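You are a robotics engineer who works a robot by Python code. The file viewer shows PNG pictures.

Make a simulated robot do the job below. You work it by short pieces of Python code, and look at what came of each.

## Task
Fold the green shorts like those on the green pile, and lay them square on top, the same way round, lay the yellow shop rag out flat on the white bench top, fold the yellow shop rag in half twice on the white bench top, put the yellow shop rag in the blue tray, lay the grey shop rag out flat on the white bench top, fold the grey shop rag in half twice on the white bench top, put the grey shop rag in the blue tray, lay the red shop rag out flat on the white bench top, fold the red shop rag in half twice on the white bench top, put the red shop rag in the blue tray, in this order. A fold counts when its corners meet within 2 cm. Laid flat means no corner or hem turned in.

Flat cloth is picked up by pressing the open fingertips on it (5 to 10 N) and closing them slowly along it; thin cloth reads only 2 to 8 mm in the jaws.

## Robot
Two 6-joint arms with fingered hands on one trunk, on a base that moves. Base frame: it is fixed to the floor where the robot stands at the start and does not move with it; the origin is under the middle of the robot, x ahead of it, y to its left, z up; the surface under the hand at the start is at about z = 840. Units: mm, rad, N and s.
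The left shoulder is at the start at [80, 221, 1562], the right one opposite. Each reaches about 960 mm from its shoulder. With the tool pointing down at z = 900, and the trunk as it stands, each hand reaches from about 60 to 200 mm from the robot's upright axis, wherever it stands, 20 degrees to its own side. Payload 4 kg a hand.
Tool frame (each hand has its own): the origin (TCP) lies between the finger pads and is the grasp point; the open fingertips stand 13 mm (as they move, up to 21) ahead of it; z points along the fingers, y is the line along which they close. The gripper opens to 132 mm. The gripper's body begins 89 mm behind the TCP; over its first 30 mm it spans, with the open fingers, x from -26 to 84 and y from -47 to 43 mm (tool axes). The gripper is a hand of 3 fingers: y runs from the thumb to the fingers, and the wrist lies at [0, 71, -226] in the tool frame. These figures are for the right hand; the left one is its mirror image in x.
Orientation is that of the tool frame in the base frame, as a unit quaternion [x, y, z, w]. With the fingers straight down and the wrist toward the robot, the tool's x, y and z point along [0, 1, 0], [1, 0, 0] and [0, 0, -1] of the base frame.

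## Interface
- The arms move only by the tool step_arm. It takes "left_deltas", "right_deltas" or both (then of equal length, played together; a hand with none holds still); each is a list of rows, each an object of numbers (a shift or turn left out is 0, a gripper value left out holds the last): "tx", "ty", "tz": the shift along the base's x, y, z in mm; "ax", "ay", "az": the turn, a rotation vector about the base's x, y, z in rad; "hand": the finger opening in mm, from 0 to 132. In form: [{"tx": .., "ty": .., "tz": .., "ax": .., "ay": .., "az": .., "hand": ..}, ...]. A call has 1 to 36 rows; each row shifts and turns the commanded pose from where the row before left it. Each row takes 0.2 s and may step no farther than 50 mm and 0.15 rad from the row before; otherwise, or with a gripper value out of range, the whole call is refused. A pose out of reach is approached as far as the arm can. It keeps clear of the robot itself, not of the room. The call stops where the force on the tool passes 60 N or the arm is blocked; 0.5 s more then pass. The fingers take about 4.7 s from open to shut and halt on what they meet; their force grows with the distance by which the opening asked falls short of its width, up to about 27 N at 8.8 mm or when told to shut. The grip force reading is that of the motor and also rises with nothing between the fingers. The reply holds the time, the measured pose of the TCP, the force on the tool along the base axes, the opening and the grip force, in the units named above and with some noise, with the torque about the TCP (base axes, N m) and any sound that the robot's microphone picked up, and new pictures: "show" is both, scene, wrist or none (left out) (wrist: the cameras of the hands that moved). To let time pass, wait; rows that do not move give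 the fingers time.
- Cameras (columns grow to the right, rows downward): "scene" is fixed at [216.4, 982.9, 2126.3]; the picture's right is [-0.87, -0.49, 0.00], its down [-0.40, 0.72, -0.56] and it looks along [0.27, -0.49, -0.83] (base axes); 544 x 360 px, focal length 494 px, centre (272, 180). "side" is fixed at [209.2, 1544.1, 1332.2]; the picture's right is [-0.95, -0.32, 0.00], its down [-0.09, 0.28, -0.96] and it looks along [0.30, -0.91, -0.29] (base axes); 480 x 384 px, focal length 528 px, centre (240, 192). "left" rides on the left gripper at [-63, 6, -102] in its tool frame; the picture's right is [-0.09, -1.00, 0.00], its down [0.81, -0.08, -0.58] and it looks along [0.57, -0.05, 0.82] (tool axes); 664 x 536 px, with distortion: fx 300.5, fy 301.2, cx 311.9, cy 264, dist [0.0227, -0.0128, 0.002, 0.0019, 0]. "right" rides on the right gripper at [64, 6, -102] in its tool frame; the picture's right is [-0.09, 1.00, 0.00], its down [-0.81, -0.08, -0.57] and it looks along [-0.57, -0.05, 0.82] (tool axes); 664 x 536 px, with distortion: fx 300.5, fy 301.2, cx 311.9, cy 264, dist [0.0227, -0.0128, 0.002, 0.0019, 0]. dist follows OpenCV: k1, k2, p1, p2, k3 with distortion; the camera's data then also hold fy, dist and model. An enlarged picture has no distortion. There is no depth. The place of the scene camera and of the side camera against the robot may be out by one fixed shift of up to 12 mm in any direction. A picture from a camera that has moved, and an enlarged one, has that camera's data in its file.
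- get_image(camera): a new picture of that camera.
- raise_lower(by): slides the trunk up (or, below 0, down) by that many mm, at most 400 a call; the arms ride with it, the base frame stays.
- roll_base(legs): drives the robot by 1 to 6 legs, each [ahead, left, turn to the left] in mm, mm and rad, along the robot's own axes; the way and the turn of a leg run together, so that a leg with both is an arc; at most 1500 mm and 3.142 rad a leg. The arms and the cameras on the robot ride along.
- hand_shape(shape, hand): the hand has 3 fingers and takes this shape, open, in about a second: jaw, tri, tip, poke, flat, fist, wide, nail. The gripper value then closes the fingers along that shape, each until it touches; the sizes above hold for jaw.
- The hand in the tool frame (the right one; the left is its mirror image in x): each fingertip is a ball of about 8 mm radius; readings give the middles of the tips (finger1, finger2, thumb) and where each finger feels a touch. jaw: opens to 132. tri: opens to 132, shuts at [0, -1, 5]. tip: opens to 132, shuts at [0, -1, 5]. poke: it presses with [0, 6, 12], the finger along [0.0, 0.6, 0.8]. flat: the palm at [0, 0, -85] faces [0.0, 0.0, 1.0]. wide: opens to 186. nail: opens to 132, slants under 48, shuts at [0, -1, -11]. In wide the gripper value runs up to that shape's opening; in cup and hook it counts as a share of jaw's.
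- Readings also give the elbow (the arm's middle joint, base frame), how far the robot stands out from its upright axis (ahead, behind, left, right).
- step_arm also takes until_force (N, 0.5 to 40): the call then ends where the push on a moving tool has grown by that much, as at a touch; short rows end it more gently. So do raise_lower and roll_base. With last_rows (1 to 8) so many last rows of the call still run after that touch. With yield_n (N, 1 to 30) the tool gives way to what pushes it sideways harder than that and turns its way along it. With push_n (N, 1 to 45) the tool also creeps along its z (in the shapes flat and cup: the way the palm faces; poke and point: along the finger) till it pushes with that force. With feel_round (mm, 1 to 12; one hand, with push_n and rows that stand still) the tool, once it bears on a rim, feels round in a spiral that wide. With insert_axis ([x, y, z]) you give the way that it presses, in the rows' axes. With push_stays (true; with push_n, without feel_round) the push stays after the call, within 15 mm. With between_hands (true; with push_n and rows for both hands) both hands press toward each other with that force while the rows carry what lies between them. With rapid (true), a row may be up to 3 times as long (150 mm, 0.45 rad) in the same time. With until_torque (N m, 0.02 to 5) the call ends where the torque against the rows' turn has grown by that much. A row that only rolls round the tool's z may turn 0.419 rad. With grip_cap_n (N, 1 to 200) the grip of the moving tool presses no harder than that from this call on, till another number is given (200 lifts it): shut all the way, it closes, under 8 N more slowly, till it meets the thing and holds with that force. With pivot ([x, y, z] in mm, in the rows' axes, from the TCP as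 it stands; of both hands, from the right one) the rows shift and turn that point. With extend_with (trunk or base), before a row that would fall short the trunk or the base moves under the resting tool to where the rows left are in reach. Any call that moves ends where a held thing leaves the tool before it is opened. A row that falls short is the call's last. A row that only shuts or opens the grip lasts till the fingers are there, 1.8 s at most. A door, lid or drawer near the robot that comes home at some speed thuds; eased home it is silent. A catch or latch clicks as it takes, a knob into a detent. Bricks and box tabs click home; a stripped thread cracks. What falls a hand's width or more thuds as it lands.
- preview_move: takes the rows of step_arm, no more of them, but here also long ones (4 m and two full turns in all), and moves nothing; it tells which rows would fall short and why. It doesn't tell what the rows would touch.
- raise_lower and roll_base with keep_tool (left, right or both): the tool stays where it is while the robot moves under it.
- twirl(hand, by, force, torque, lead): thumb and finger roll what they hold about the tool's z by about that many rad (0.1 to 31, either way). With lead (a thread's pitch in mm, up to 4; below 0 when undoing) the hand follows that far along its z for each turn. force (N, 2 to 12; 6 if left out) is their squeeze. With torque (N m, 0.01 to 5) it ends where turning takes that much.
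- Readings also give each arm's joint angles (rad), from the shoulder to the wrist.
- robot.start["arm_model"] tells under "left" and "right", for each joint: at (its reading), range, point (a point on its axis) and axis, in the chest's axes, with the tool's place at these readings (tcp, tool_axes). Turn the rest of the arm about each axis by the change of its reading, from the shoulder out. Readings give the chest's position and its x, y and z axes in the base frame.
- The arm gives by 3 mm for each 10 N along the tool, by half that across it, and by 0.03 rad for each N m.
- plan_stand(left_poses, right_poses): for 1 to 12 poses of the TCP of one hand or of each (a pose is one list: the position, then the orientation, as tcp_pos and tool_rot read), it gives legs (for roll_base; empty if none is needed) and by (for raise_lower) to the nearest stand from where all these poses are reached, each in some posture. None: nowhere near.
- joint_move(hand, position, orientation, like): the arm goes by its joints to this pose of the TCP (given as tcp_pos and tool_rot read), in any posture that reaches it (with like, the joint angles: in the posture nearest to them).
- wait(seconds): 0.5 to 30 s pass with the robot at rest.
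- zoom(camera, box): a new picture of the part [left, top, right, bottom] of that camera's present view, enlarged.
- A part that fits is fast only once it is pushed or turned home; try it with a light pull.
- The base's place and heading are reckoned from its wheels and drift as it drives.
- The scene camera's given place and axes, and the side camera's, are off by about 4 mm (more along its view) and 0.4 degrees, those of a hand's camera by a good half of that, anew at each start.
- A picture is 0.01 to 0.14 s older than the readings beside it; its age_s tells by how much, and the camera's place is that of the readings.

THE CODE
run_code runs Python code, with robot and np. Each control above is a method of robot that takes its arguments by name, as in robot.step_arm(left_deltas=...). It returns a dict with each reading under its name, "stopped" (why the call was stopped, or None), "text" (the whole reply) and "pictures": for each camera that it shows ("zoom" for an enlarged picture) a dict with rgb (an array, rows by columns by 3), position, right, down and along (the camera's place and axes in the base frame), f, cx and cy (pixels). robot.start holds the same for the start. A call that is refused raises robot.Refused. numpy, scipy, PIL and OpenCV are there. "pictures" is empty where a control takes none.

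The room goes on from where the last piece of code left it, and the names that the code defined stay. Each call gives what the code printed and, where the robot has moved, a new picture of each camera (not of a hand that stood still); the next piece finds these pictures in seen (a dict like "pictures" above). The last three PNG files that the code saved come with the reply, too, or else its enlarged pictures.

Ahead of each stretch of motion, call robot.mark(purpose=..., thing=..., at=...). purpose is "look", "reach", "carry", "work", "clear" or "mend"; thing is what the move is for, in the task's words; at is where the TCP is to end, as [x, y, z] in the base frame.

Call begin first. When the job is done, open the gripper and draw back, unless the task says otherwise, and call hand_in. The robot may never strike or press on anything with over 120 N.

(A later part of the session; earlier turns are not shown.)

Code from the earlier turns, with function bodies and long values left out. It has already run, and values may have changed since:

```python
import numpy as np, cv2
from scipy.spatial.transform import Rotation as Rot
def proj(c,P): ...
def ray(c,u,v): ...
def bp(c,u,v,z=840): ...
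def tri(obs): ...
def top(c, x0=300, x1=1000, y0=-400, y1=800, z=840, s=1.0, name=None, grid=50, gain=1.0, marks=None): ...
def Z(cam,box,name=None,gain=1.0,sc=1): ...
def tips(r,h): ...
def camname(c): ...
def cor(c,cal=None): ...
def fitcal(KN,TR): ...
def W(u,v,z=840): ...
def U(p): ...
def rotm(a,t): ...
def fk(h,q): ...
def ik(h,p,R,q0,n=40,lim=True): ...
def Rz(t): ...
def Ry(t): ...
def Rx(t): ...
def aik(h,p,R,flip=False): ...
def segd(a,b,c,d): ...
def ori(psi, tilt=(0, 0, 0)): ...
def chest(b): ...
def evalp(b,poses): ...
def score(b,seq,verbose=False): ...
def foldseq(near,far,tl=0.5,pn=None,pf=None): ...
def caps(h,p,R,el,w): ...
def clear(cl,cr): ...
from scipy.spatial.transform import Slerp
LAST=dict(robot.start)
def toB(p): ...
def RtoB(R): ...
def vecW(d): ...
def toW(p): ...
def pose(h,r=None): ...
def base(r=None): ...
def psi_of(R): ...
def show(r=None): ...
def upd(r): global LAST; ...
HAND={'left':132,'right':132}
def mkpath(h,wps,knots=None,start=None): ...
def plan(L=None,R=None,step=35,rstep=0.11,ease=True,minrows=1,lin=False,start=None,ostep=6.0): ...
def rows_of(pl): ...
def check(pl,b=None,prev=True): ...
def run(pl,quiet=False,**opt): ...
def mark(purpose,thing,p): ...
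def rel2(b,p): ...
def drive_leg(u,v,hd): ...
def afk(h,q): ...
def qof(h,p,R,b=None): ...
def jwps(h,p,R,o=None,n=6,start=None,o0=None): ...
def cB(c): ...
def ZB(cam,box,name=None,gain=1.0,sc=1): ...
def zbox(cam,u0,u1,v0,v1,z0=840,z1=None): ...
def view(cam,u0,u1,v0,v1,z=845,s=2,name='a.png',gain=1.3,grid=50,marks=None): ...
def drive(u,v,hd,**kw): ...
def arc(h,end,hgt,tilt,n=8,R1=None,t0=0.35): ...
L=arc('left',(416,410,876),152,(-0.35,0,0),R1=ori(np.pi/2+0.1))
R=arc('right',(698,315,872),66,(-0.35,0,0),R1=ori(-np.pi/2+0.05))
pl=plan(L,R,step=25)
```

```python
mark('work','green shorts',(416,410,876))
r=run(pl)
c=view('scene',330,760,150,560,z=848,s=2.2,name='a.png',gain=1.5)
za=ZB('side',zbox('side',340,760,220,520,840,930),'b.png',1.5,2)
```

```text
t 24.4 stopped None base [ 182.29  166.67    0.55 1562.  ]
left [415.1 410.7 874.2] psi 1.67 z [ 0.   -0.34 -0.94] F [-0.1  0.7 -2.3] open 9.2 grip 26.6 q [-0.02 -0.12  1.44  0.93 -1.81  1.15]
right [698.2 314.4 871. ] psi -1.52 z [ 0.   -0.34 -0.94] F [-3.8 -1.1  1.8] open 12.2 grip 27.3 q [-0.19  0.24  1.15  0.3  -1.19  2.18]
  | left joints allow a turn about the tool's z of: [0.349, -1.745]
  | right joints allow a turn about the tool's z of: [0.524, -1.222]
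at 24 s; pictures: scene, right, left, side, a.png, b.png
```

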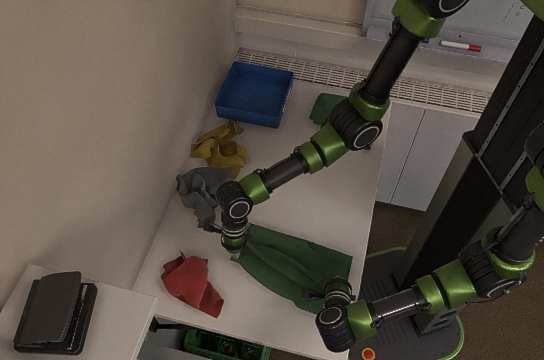

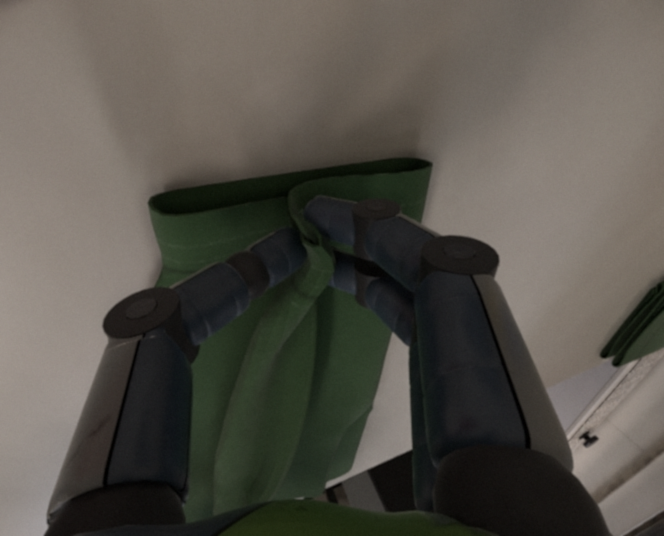

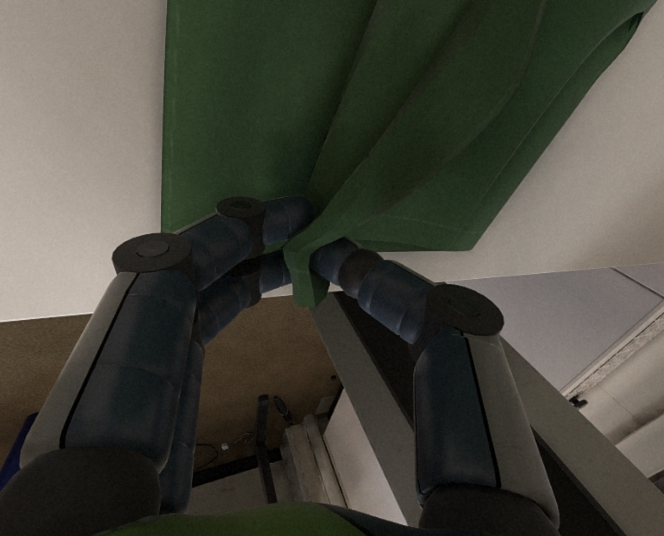

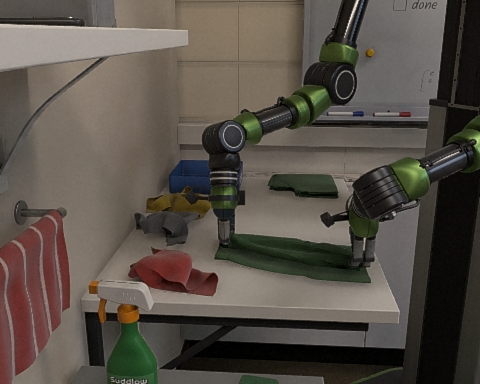

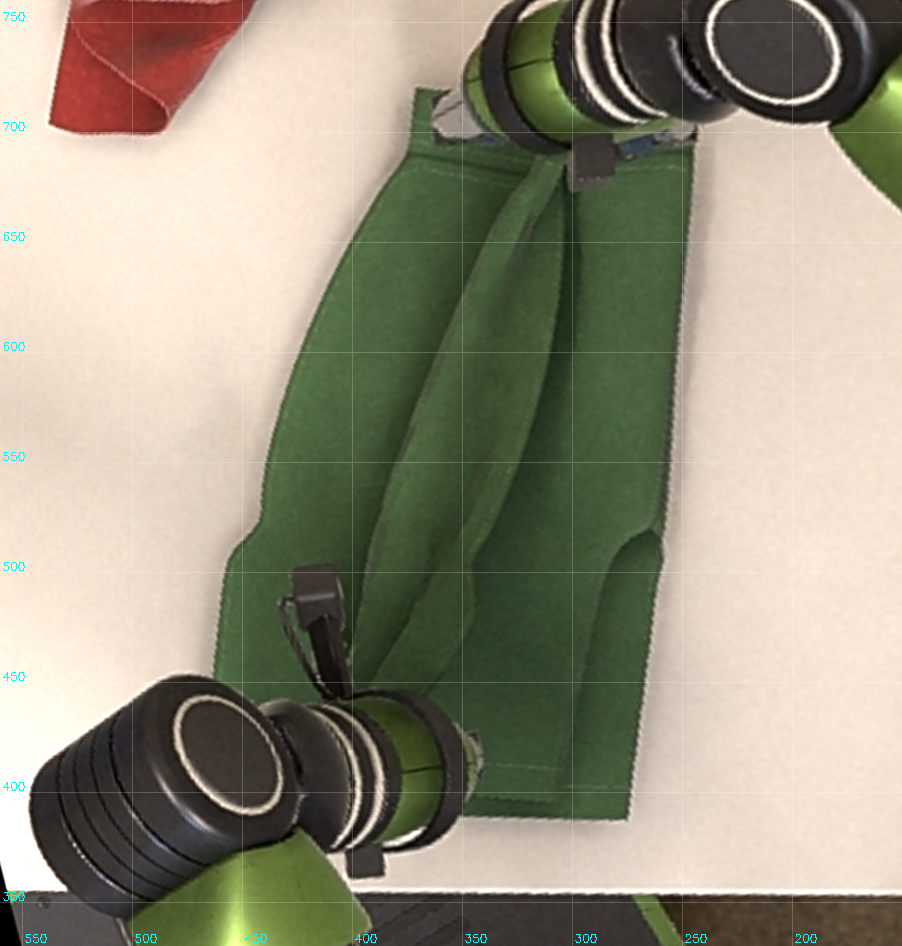

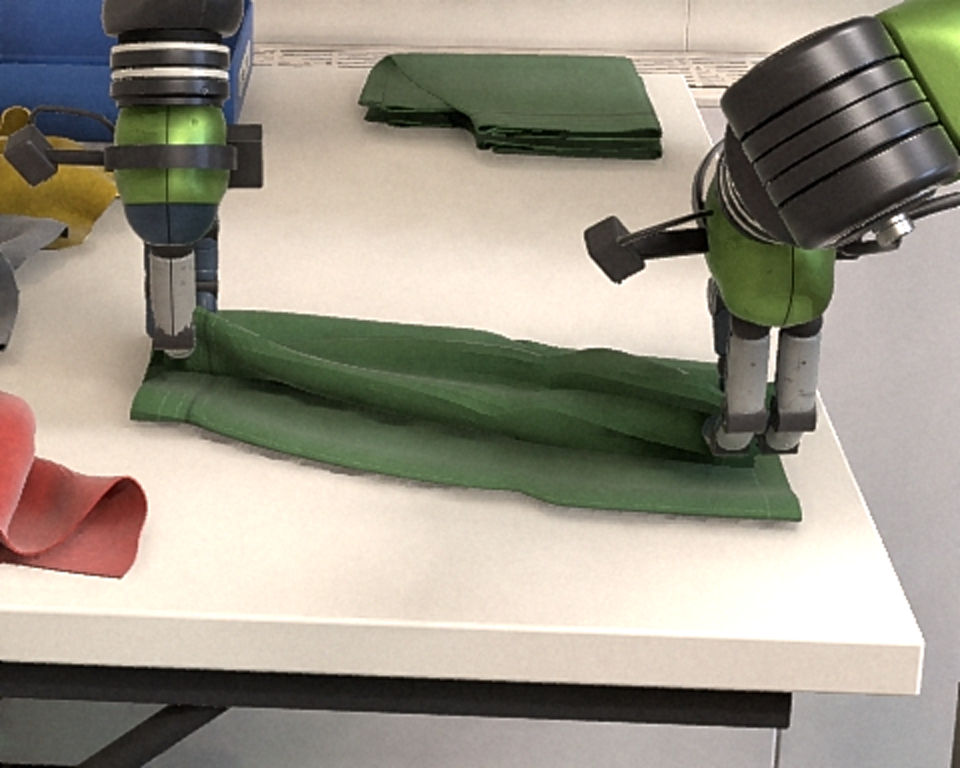

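```python
RL=pose('left')[1];RR_=pose('right')[1]
L=[((413,345,950),RL),((411,250,998),RL),((412,290,962),RL),((414,350,912),RL),((415,405,874),RL)]
R=[((697,285,903),RR_),((696,238,920),RR_),((696,258,904),RR_),((697,284,886),RR_),((698,310,871),RR_)]
pl=plan(L,R,step=24);check(pl,prev=False)
mark('mend','green shorts',(415,405,874))
r=run(pl)
c=view('scene',330,760,150,560,z=852,s=2.2,name='a.png',gain=1.5)
za=ZB('side',zbox('side',340,760,220,520,840,930),'b.png',1.5,2)
```

```text
rows 19 margin(row,joint) {'left': (0.19, 3, 4), 'right': (0.61, 10, 4)} clear (110, 10)
t 28.6 stopped None base [ 182.36  166.54    0.55 1562.  ]
left [414.7 404.5 874. ] psi 1.67 z [ 0.   -0.34 -0.94] F [-0.6  0.1 -3.3] open 9.2 grip 26.9 q [-0.04 -0.13  1.44  0.94 -1.8   1.16]
right [698.2 309.7 872.1] psi -1.52 z [ 0.   -0.34 -0.94] F [-3.5 -1.1  1.5] open 12.2 grip 27.0 q [-0.18  0.23  1.17  0.3  -1.2   2.18]
  | left joints allow a turn about the tool's z of: [0.349, -1.745]
  | right joints allow a turn about the tool's z of: [0.524, -1.396]
at 29 s; pictures: scene, right, left, side, a.png, b.png
```

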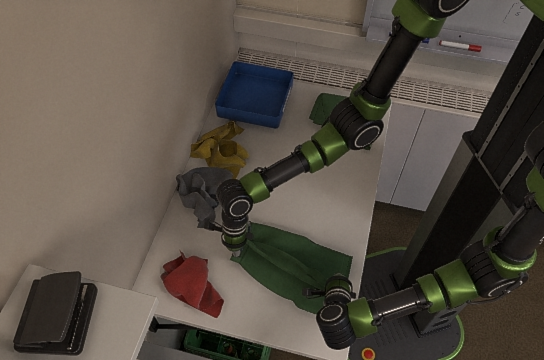

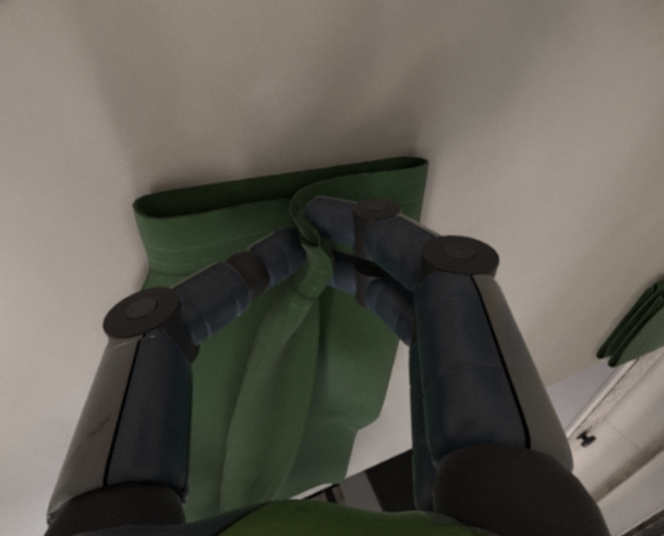

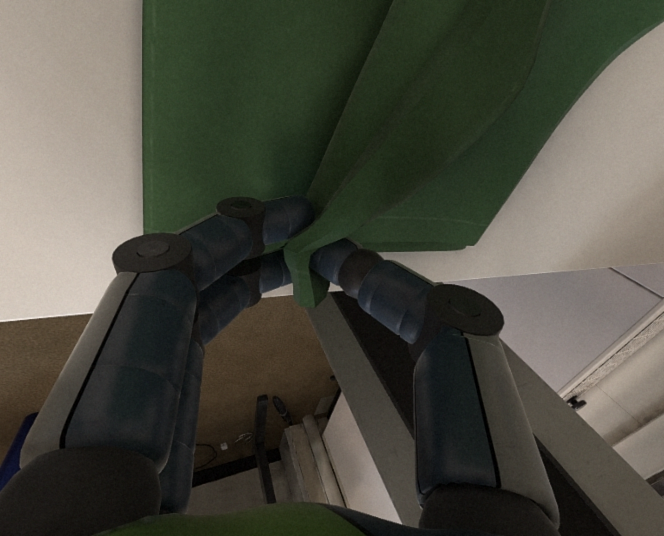

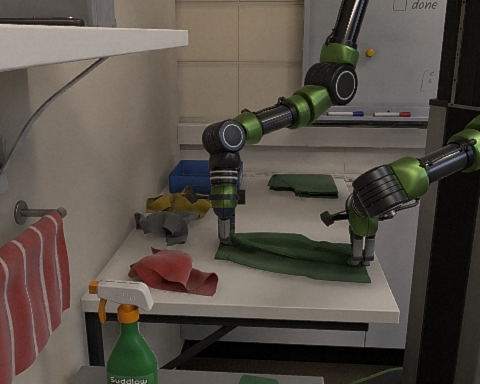

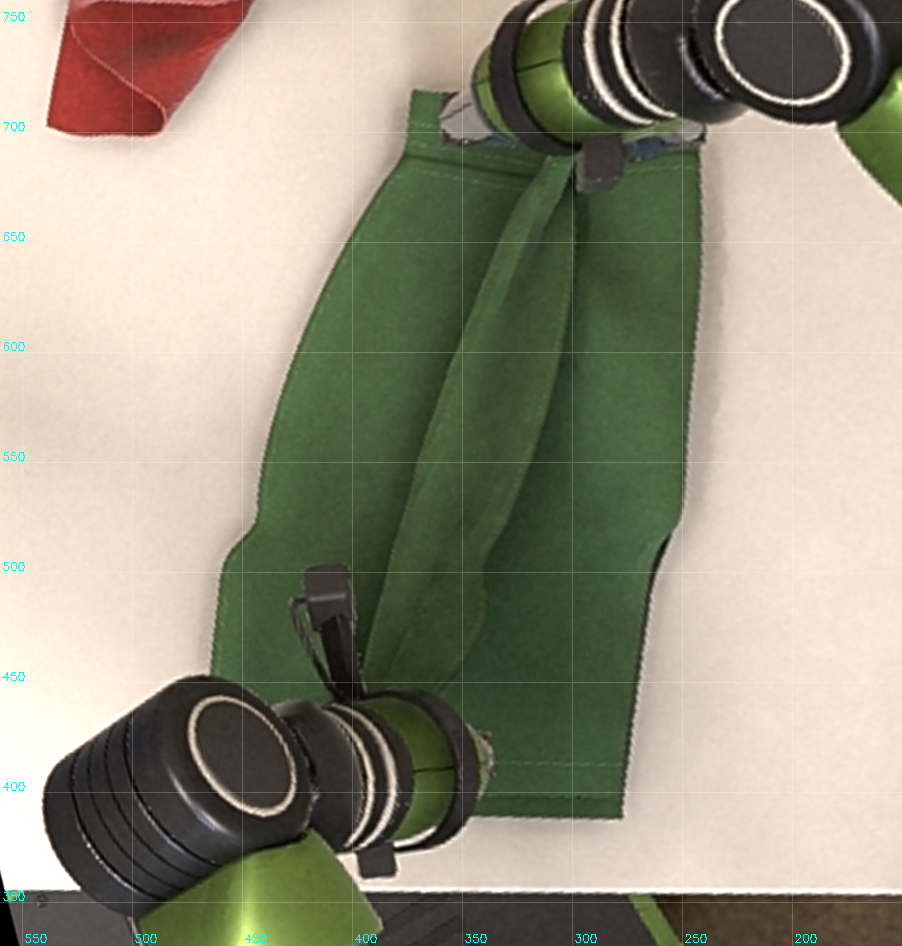

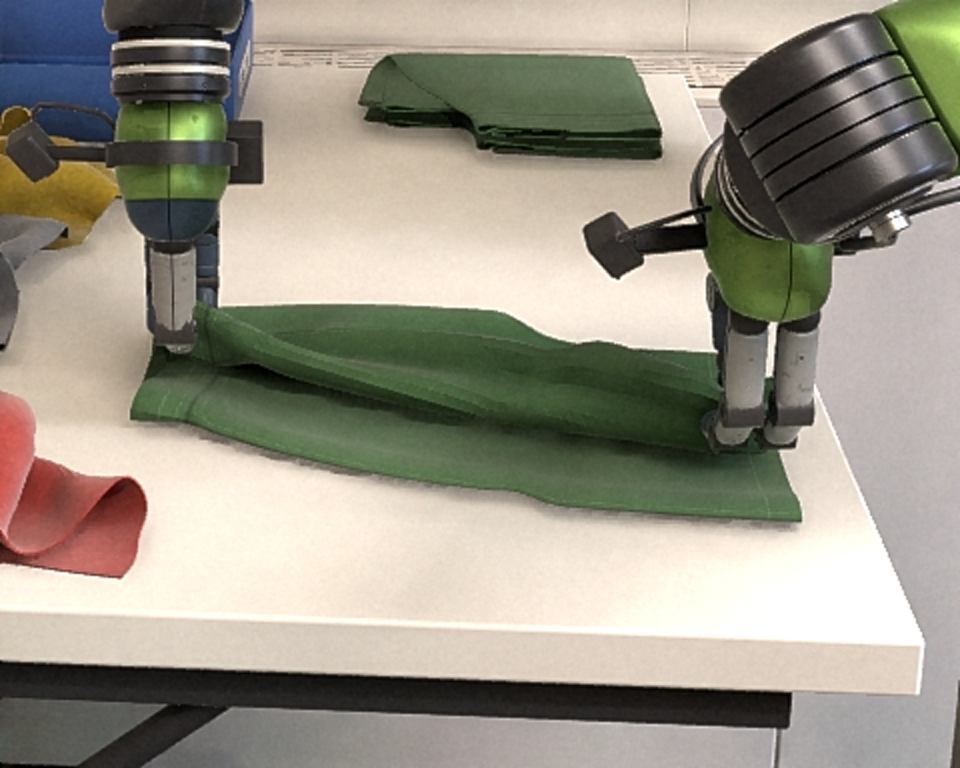

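```python
pL,RL=pose('left');pR,RR_=pose('right')
HAND['left']=10;HAND['right']=12
L=[(pL+[0,12,2],RL,42),(pL+[0,55,6],RL,50),(pL+[0,70,60],RL,50)]
R=[(pR+[0,12,2],RR_,42),(pR+[0,55,6],RR_,50),(pR+[0,62,60],RR_,50)]
pl=plan(L,R,step=20,ostep=6);check(pl,prev=False)
mark('clear','green shorts',L[-1][0])
r=run(pl)
c=view('scene',330,760,150,560,z=852,s=2.2,name='a.png',gain=1.5)
za=ZB('side',zbox('side',340,760,220,520,840,930),'b.png',1.5,2)
```

```text
rows 13 margin(row,joint) {'left': (-0.04, 13, 4), 'right': (0.53, 9, 5)} clear (169, 8)
t 32.1 stopped None base [ 182.44  167.25    0.55 1562.  ]
left [415.4 473.5 918.4] psi 1.68 z [-0.   -0.34 -0.94] F [-1.8  0.4 -2.7] open 49.0 grip 0.0 q [ 0.13 -0.06  1.51  0.91 -2.01  1.17]
right [698.5 372.2 922. ] psi -1.52 z [ 0.   -0.34 -0.94] F [-2.6 -1.5  1.2] open 48.8 grip 0.0 q [-0.28  0.33  1.18  0.27 -1.27  2.3 ]
  | left hand out of reach, approached as far as the arm can: row 12 (row 12: joint 5 at its end (1 is at the shoulder); short by 6.0 mm and 0.0 rad)
  | left joints allow a turn about the tool's z of: [0.0, -1.745]
  | right joints allow a turn about the tool's z of: [0.524, -1.222]
at 32 s; pictures: scene, right, left, side, a.png, b.png
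```

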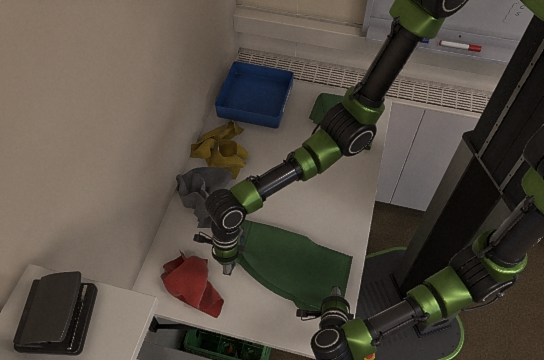

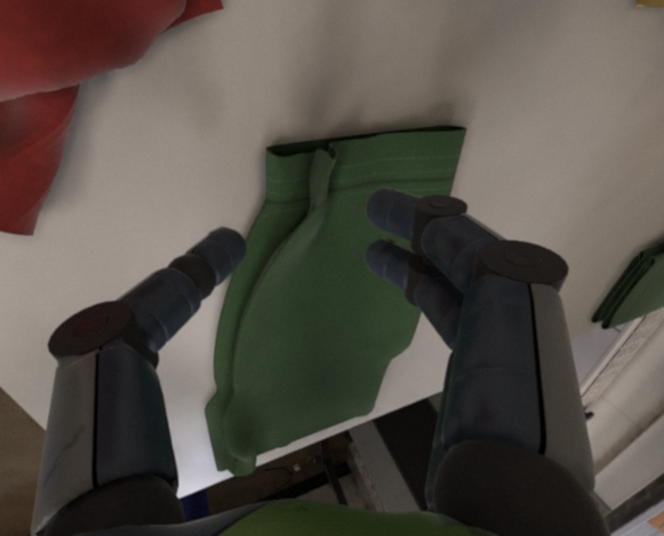

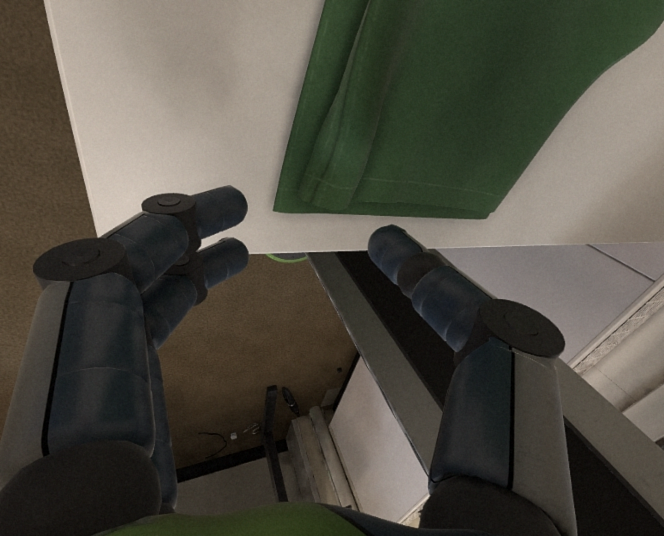

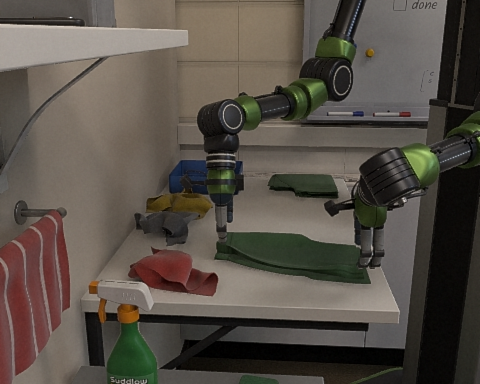

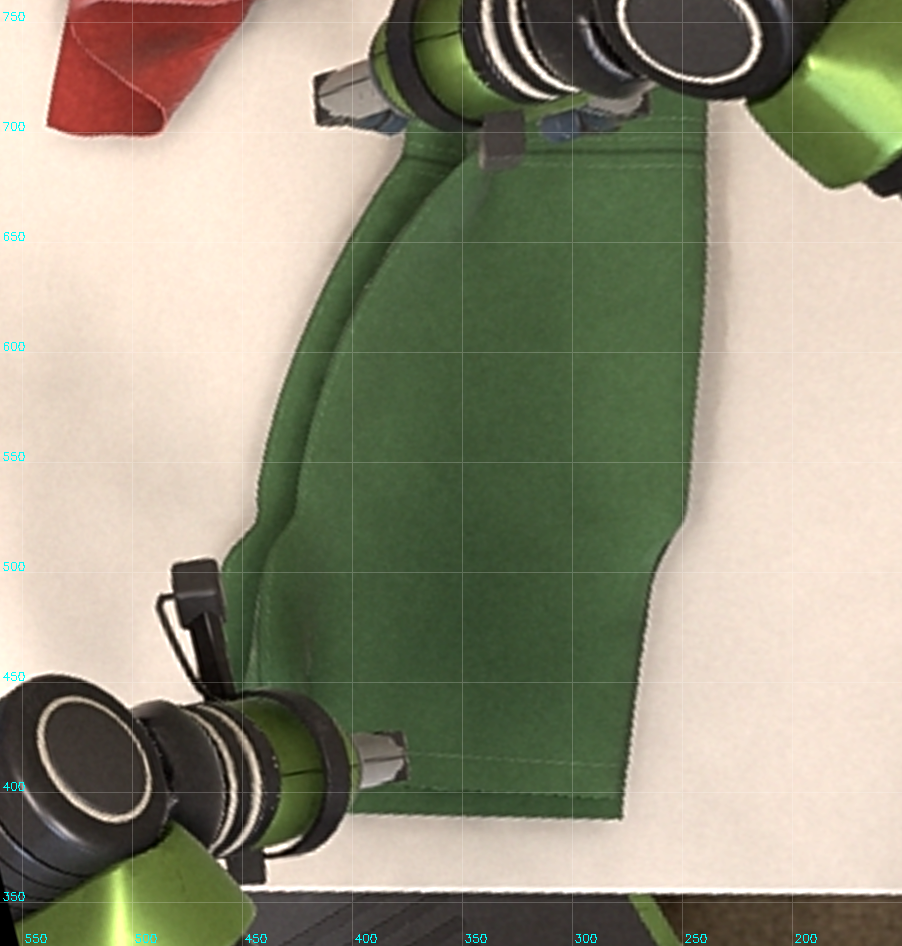

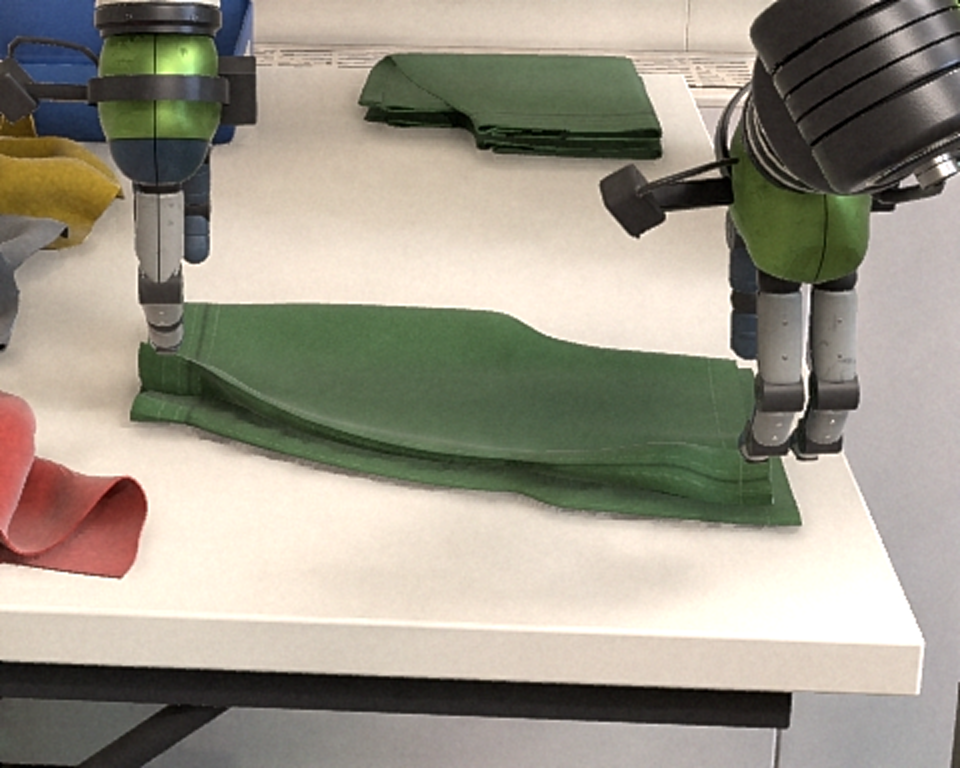

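```python
zr=ZB('right',[240,110,400,240],'a.png',2.2,1.4);zl=ZB('left',[260,120,420,240],'b.png',1.8,1.4);zd=ZB('side',[208,225,268,273],'c.png',1.8,2)
```

```text
at 32 s; pictures: a.png, b.png, c.png
```

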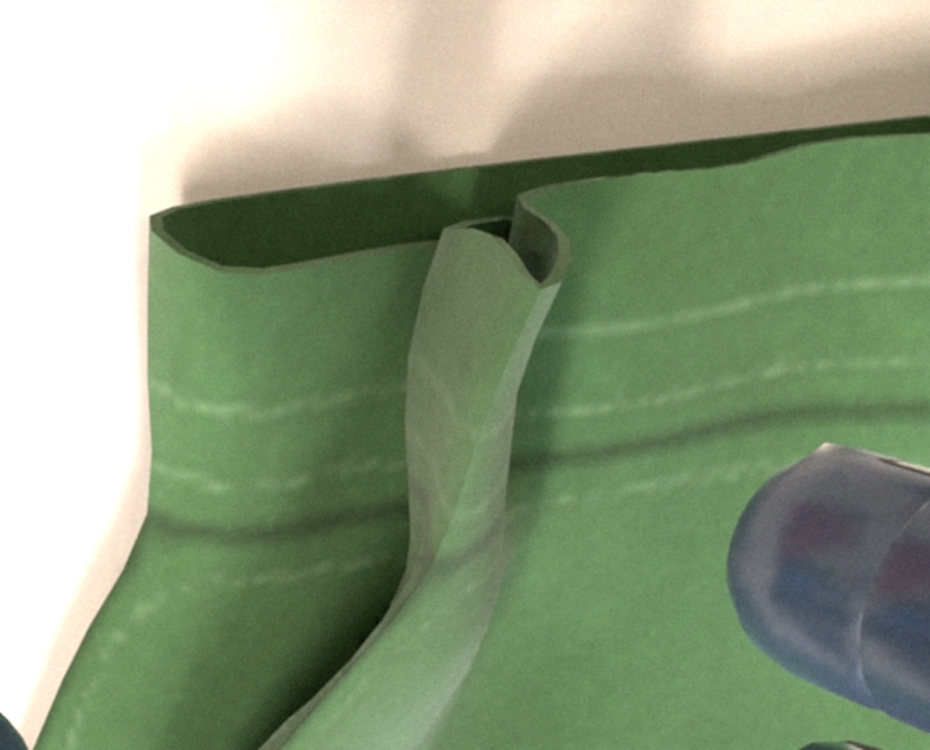

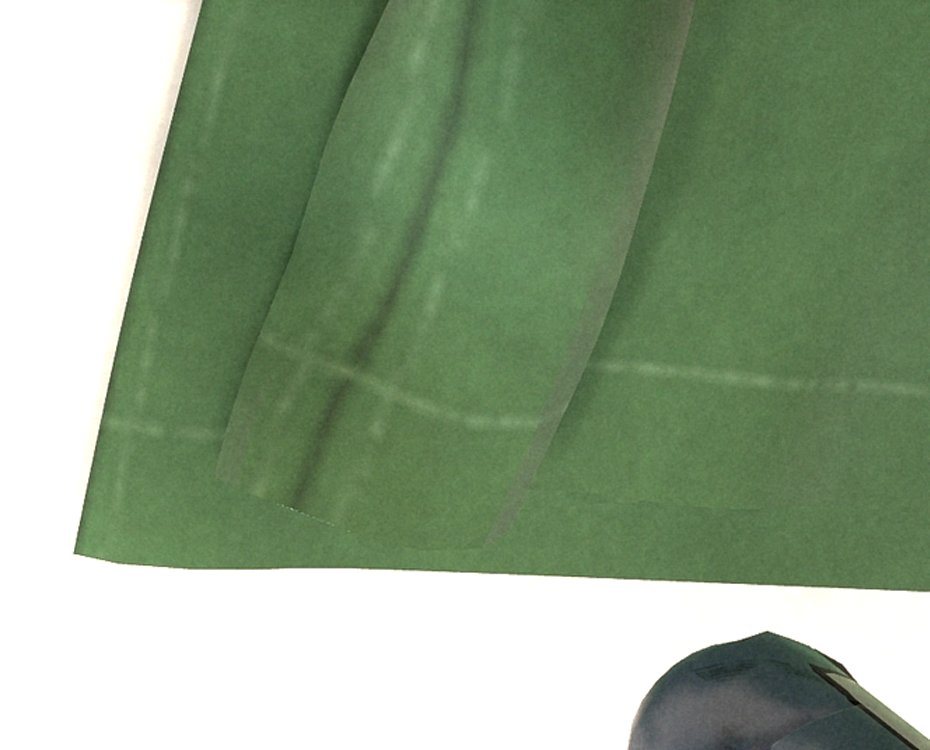

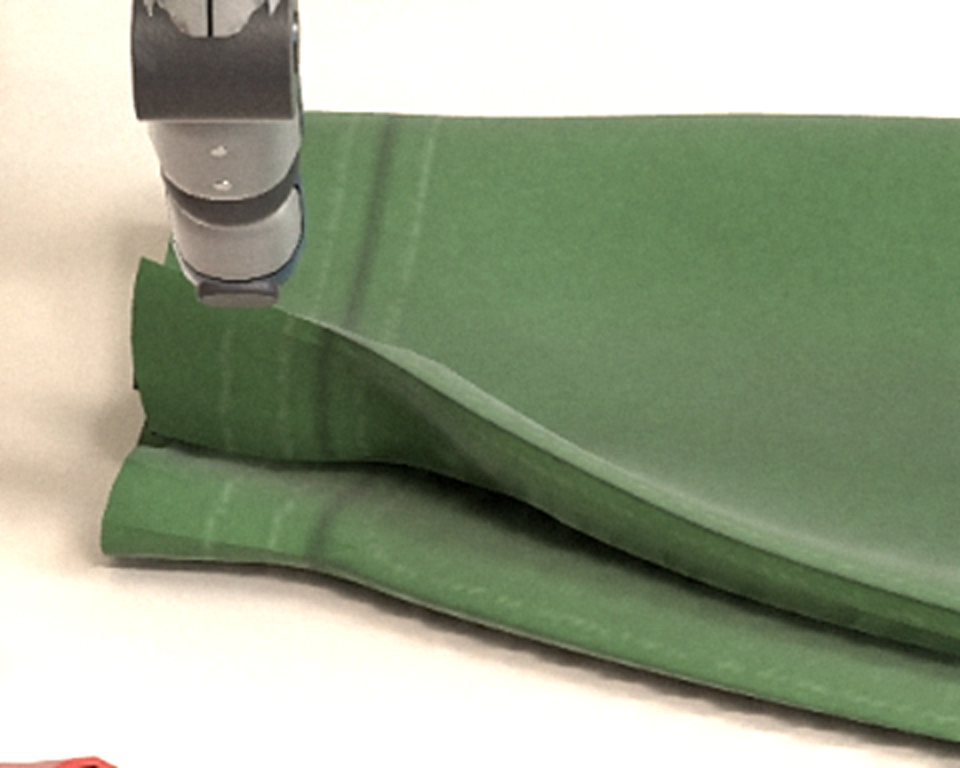

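```python
print(bp(zl,215/1.4,478/1.4,852),bp(zl,490/1.4,545/1.4,868),bp(zl,75/1.4,553/1.4,846))
print(bp(zr,150/1.4,215/1.4,847),bp(zr,520/1.4,195/1.4,848),tri([(zr,540/1.4,288/1.4),(zd,142/2,258/2)]))
RL=ori(np.pi/2+0.04);RR_=ori(-np.pi/2+0.04)
L=[((418,395,900),RL,16),((418,386,858),RL,12)]
R=[((702,312,900),RR_,16),((702,304,858),RR_,12)]
pl=plan(L,R,step=18);check(pl,prev=False)
mark('work','green shorts',L[-1][0])
r=run(pl)
```

```text
[406.1 457.9 852. ] [407.2 433.8 868. ] [394.3 469.7 846. ]
[721.  370.9 847. ] [718.3 333.1 848. ] (array([717.7, 343.7, 878.1]), [0.4, 0.4])
rows 11 margin(row,joint) {'left': (-0.0, 0, 4), 'right': (0.7, 0, 5)} clear (168, 11)
t 34.9 stopped None base [ 181.68  165.89    0.55 1562.  ]
left [418.  385.2 859. ] psi 1.61 z [ 0. -0. -1.] F [-0.7  1.2 -1.6] open 13.3 grip 5.3 q [-0.33 -0.22  1.59  0.69 -1.53  1.32]
right [701.8 303.6 858.6] psi -1.53 z [ 0. -0. -1.] F [-2.3 -2.   2.2] open 12.2 grip 3.4 q [-0.02  0.1   1.26  0.68 -1.08  1.85]
  | left joints allow a turn about the tool's z of: [1.047, -1.396]
  | right joints allow a turn about the tool's z of: [0.698, -5.236]
at 35 s; pictures: scene, right, left, side
```

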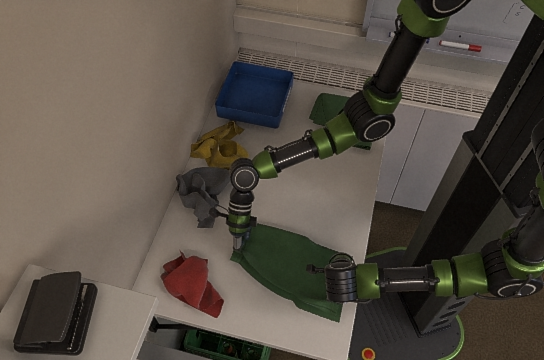

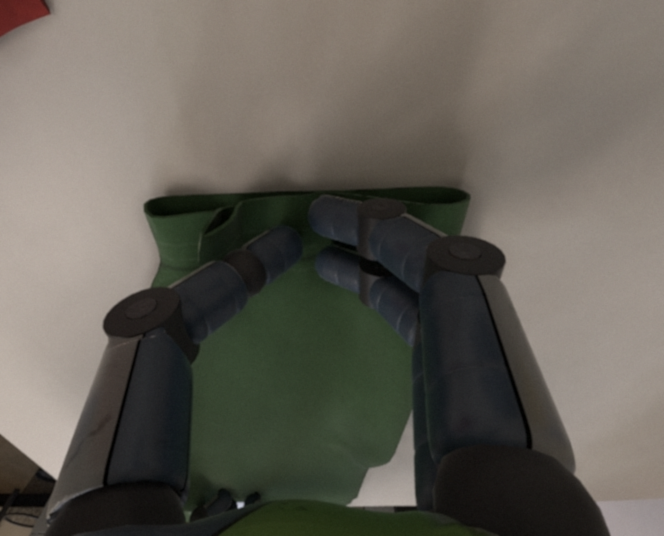

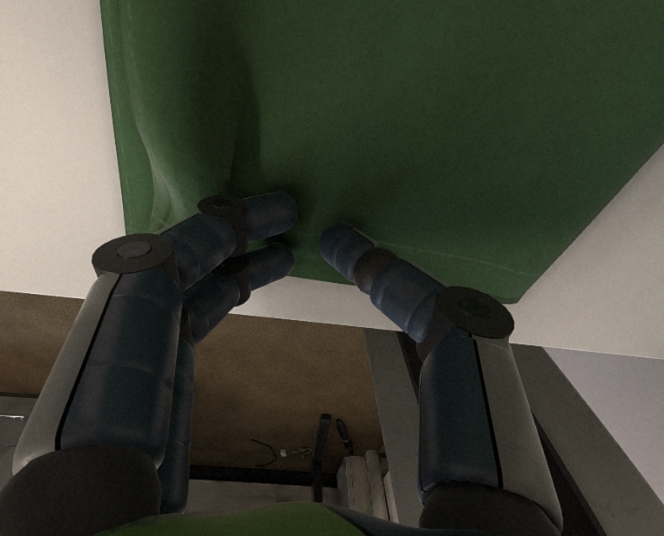

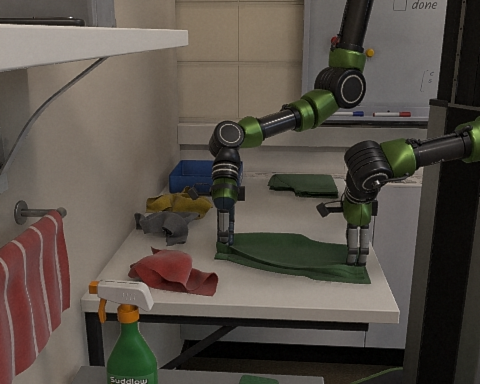

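```python
pL,RL=pose('left');pR,RR_=pose('right')
L=[(pL+[0,2.5,-1.2],RL,17),(pL+[0,34,-1.2],RL,80)]
R=[(pR+[0,2,-1.2],RR_,16),(pR+[0,25,-1.2],RR_,62)]
pl=plan(L,R,step=18,ostep=5,ease=False,lin=True)
r=run(pl)
zr=ZB('right',[100,150,440,330],'a.png',2.2,1.4);zl=ZB('left',[130,130,450,330],'b.png',1.8,1.4);za=ZB('side',zbox('side',340,760,220,520,840,930),'c.png',1.5,2)
```

```text
t 38.5 stopped None base [ 181.78  166.28    0.55 1562.  ]
left [417.7 420.1 857.1] psi 1.61 z [ 0. -0. -1.] F [-1.3  0.  -1.5] open 74.5 grip 22.6 q [-0.22 -0.19  1.57  0.67 -1.6   1.23]
right [703.  328.8 858.4] psi -1.53 z [ 0. -0. -1.] F [-1.8 -1.6  4. ] open 68.1 grip 15.6 q [-0.07  0.14  1.21  0.67 -1.04  1.88]
  | left joints allow a turn about the tool's z of: [0.873, -1.396]
  | right joints allow a turn about the tool's z of: [0.698, -5.236]
at 39 s; pictures: scene, right, left, side, a.png, b.png, c.png
```

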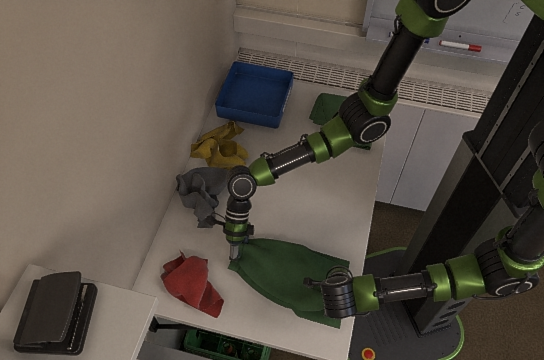

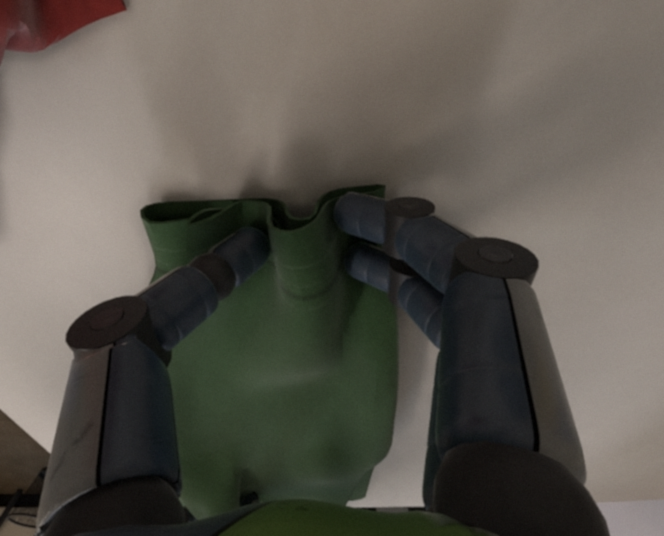

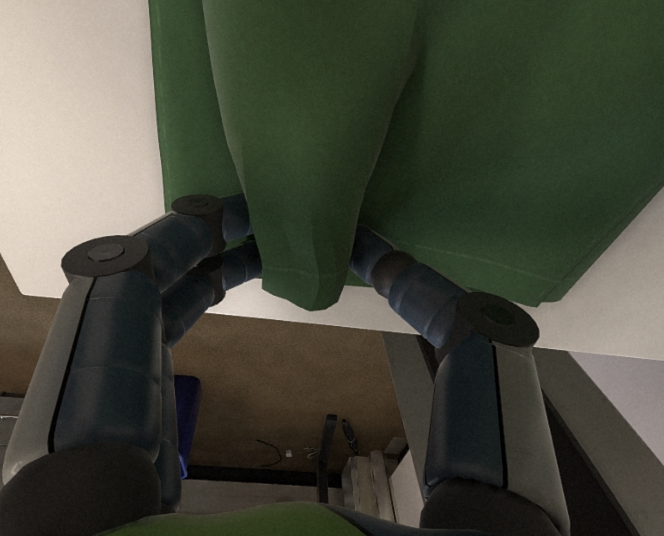

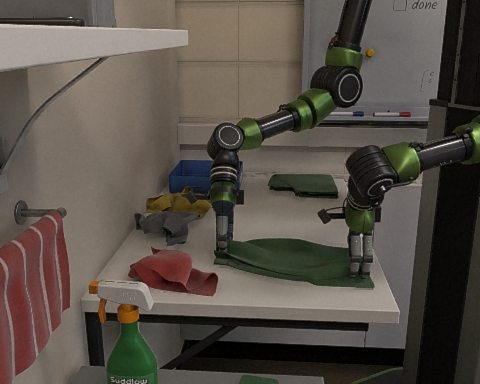

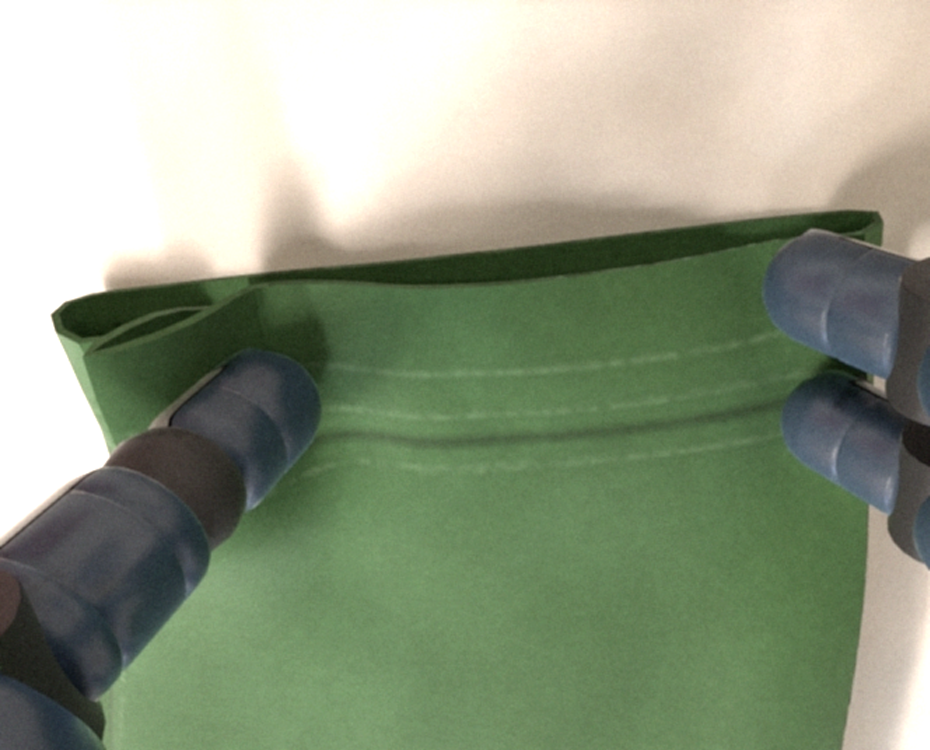

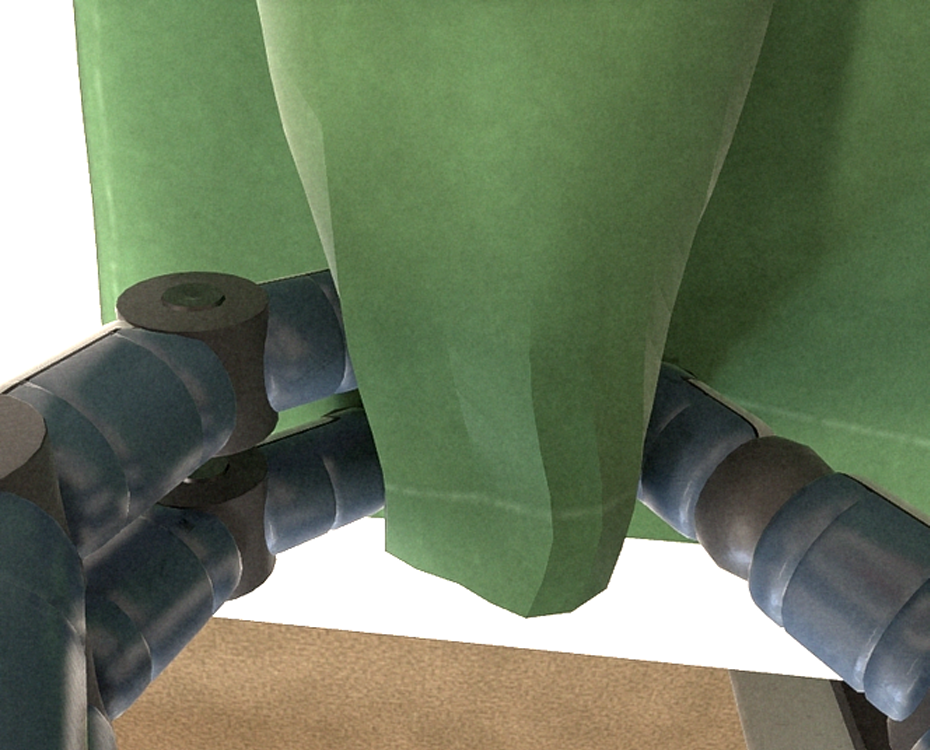

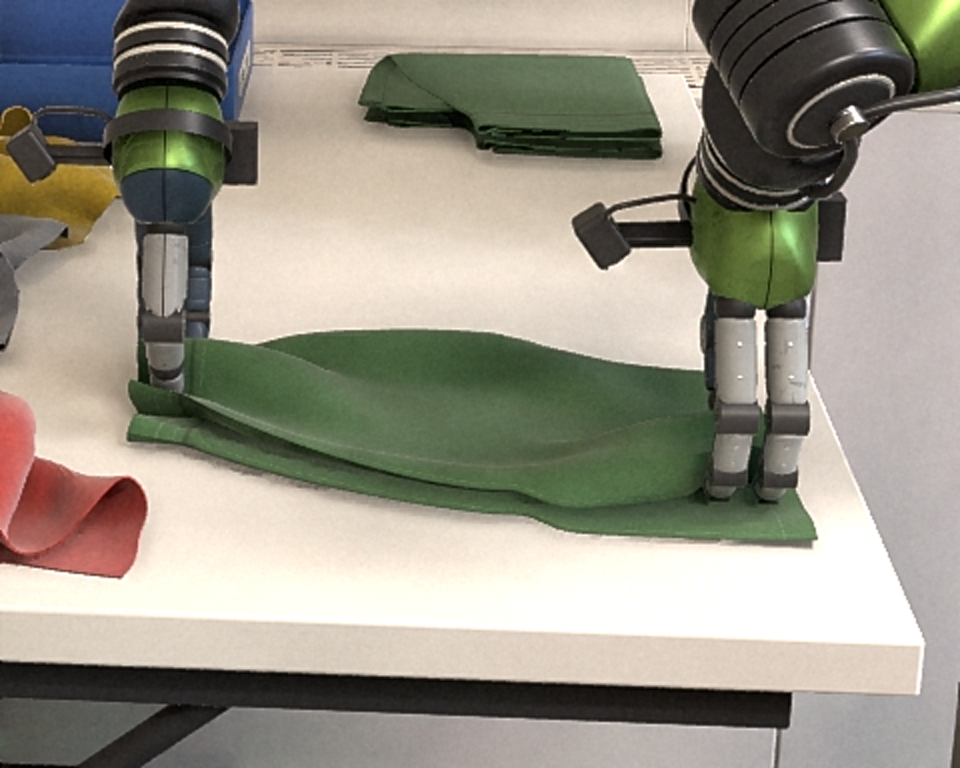

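```python
print(r['text'])
print(rows_of(pl))
r2=robot.get_image(camera='right');print(r2['text'])
r2=robot.preview_move(right_deltas=[{'tz':0}],left_deltas=[{'tz':0}]);print(r2['text'])
```

```text
time: 38.5
left_tcp_pos: [303.8, 513.5, 857.1]
left_tool_rot: [-0.147, 0.989, -0.002, 0.001]
left_wrist_force: [-1.3, -0.3, -1.5]
left_torque: [-0.17, -0.28, 0.06]
left_opening: 74.5
left_gripper_force: 22.6
left_shape: jaw
left_fingertips: [[-12.1, 45.3, 4.8], [11.5, 47.7, 4.9], [-0.6, -43.5, 3.8]]
left_joint angles: [-0.216, -0.188, 0.0, 1.566, 0.668, -1.599, 1.225]
left_elbow: [7.0, 400.0, 1187.0]
right_tcp_pos: [602.9, 496.2, 858.4]
right_tool_rot: [0.989, 0.145, 0.002, 0.001]
right_wrist_force: [-1.3, -2.0, 4.0]
right_torque: [0.31, -0.16, -0.07]
right_opening: 68.1
right_gripper_force: 15.6
right_shape: jaw
right_fingertips: [[11.8, 37.6, 4.7], [-11.9, 41.3, 5.7], [-0.2, -46.9, 3.9]]
right_joint angles: [-0.068, 0.143, 0.0, 1.208, 0.674, -1.037, 1.881]
right_elbow: [410.0, 180.0, 1196.0]
left joints allow a turn about the tool's z of: [0.873, -1.396]
right joints allow a turn about the tool's z of: [0.698, -5.236]
trunk travel left (down, up): [-815.0, 25.0]
robot x, y, heading: [136.5, 206.1, 0.793]
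stands out: [610.0, 290.0, 310.0, 300.0]
chest position: [138.6, 208.9, 1562.0]
chest axes: [[0.6982, 0.7159, -0.0015], [-0.7159, 0.6982, -0.0002], [0.0009, 0.0012, 1.0]]
{'left_deltas': [{'tx': -0.6051, 'ty': 2.352, 'tz': -1.1657, 'ax': 0.0, 'ay': 0.0, 'az': 0.0, 'hand': 16.9}, {'tx': -0.6051, 'ty': 2.352, 'tz': -0.0343, 'ax': 0.0, 'ay': 0.0, 'az': 0.0, 'hand': 21.7}, {'tx': -0.6051, 'ty': 2.352, 'tz': 0.0, 'ax': 0.0, 'ay': 0.0, 'az': 0.0, 'hand': 26.6}, {'tx': -0.6051, 'ty': 2.352, 'tz': 0.0, 'ax': 0.0, 'ay': 0.0, 'az': 0.0, 'hand': 31.4}, {'tx': -0.6051, 'ty': 2.352, 'tz': 0.0, 'ax': 0.0, 'ay': 0.0, 'az': 0.0, 'hand': 36.3}, {'tx': -0.6051, 'ty': 2.352, 'tz': 0.0, 'ax': 0.0, 'ay': 0.0, 'az': 0.0, 'hand': 41.1}, {'tx': -0.6051, 'ty': 2.352, 'tz': 0.0, 'ax': 0.0, 'ay': 0.0, 'az': 0.0, 'hand': 46.0}, {'tx': -0.6051, 'ty': 2.352, 'tz': 0.0, 'ax': 0.0, 'ay': 0.0, 'az': 0.0, 'hand': 50.9}, {'tx': -0.6051, 'ty': 2.352, 'tz': 0.0, 'ax': 0.0, 'ay': 0.0, 'az': 0.0, 'hand': 55.7}, {'tx': -0.6051, 'ty': 2.352, 'tz': 0.0, 'ax': 0.0, 'ay': 0.0, 'az': 0.0, 'hand': 60.6}, {'tx': -0.6051, 'ty': 2.352, 'tz': 0.0, 'ax': 0.0, 'ay': 0.0, 'az': 0.0, 'hand': 65.4}, {'tx': -0.6051, 'ty': 2.352, 'tz': 0.0, 'ax': 0.0, 'ay': 0.0, 'az': 0.0, 'hand': 70.3}, {'tx': -0.6051, 'ty': 2.352, 'tz': 0.0, 'ax': 0.0, 'ay': 0.0, 'az': 0.0, 'hand': 75.1}, {'tx': -0.6051, 'ty': 2.352, 'tz': 0.0, 'ax': 0.0, 'ay': 0.0, 'az': 0.0, 'hand': 80.0}], 'right_deltas': [{'tx': -0.4841, 'ty': 1.8816, 'tz': -1.1657, 'ax': 0.0, 'ay': 0.0, 'az': 0.0, 'hand': 15.9}, {'tx': -0.443, 'ty': 1.7222, 'tz': -0.0343, 'ax': 0.0, 'ay': 0.0, 'az': 0.0, 'hand': 19.4}, {'tx': -0.4418, 'ty': 1.7173, 'tz': 0.0, 'ax': 0.0, 'ay': 0.0, 'az': 0.0, 'hand': 23.0}, {'tx': -0.4418, 'ty': 1.7173, 'tz': 0.0, 'ax': 0.0, 'ay': 0.0, 'az': 0.0, 'hand':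 26.5}, {'tx': -0.4418, 'ty': 1.7173, 'tz': 0.0, 'ax': 0.0, 'ay': 0.0, 'az': 0.0, 'hand': 30.1}, {'tx': -0.4418, 'ty': 1.7173, 'tz': 0.0, 'ax': 0.0, 'ay': 0.0, 'az': 0.0, 'hand': 33.6}, {'tx': -0.4418, 'ty': 1.7173, 'tz': 0.0, 'ax': 0.0, 'ay': 0.0, 'az': 0.0, 'hand': 37.2}, {'tx': -0.4418, 'ty': 1.7173, 'tz': 0.0, 'ax': 0.0, 'ay': 0.0, 'az': 0.0, 'hand': 40.7}, {'tx': -0.4418, 'ty': 1.7173, 'tz': 0.0, 'ax': 0.0, 'ay': 0.0, 'az': 0.0, 'hand': 44.3}, {'tx': -0.4418, 'ty': 1.7173, 'tz': 0.0, 'ax': 0.0, 'ay': 0.0, 'az': 0.0, 'hand': 47.8}, {'tx': -0.4418, 'ty': 1.7173, 'tz': 0.0, 'ax': 0.0, 'ay': 0.0, 'az': 0.0, 'hand': 51.4}, {'tx': -0.4418, 'ty': 1.7173, 'tz': 0.0, 'ax': 0.0, 'ay': 0.0, 'az': 0.0, 'hand': 54.9}, {'tx': -0.4418, 'ty': 1.7173, 'tz': 0.0, 'ax': 0.0, 'ay': 0.0, 'az': 0.0, 'hand': 58.5}, {'tx': -0.4418, 'ty': 1.7173, 'tz': 0.0, 'ax': 0.0, 'ay': 0.0, 'az': 0.0, 'hand': 62.0}]}
taken
every row is in reach
left fingertips at the last pose, as now bent (base frame): [[309.0, 538.0, 853.0], [286.0, 533.0, 853.0], [310.0, 494.0, 854.0]]
right fingertips at the last pose, as now bent (base frame): [[620.0, 480.0, 853.0], [598.0, 470.0, 853.0], [595.0, 519.0, 854.0]]
at 39 s; pictures: scene, side
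```

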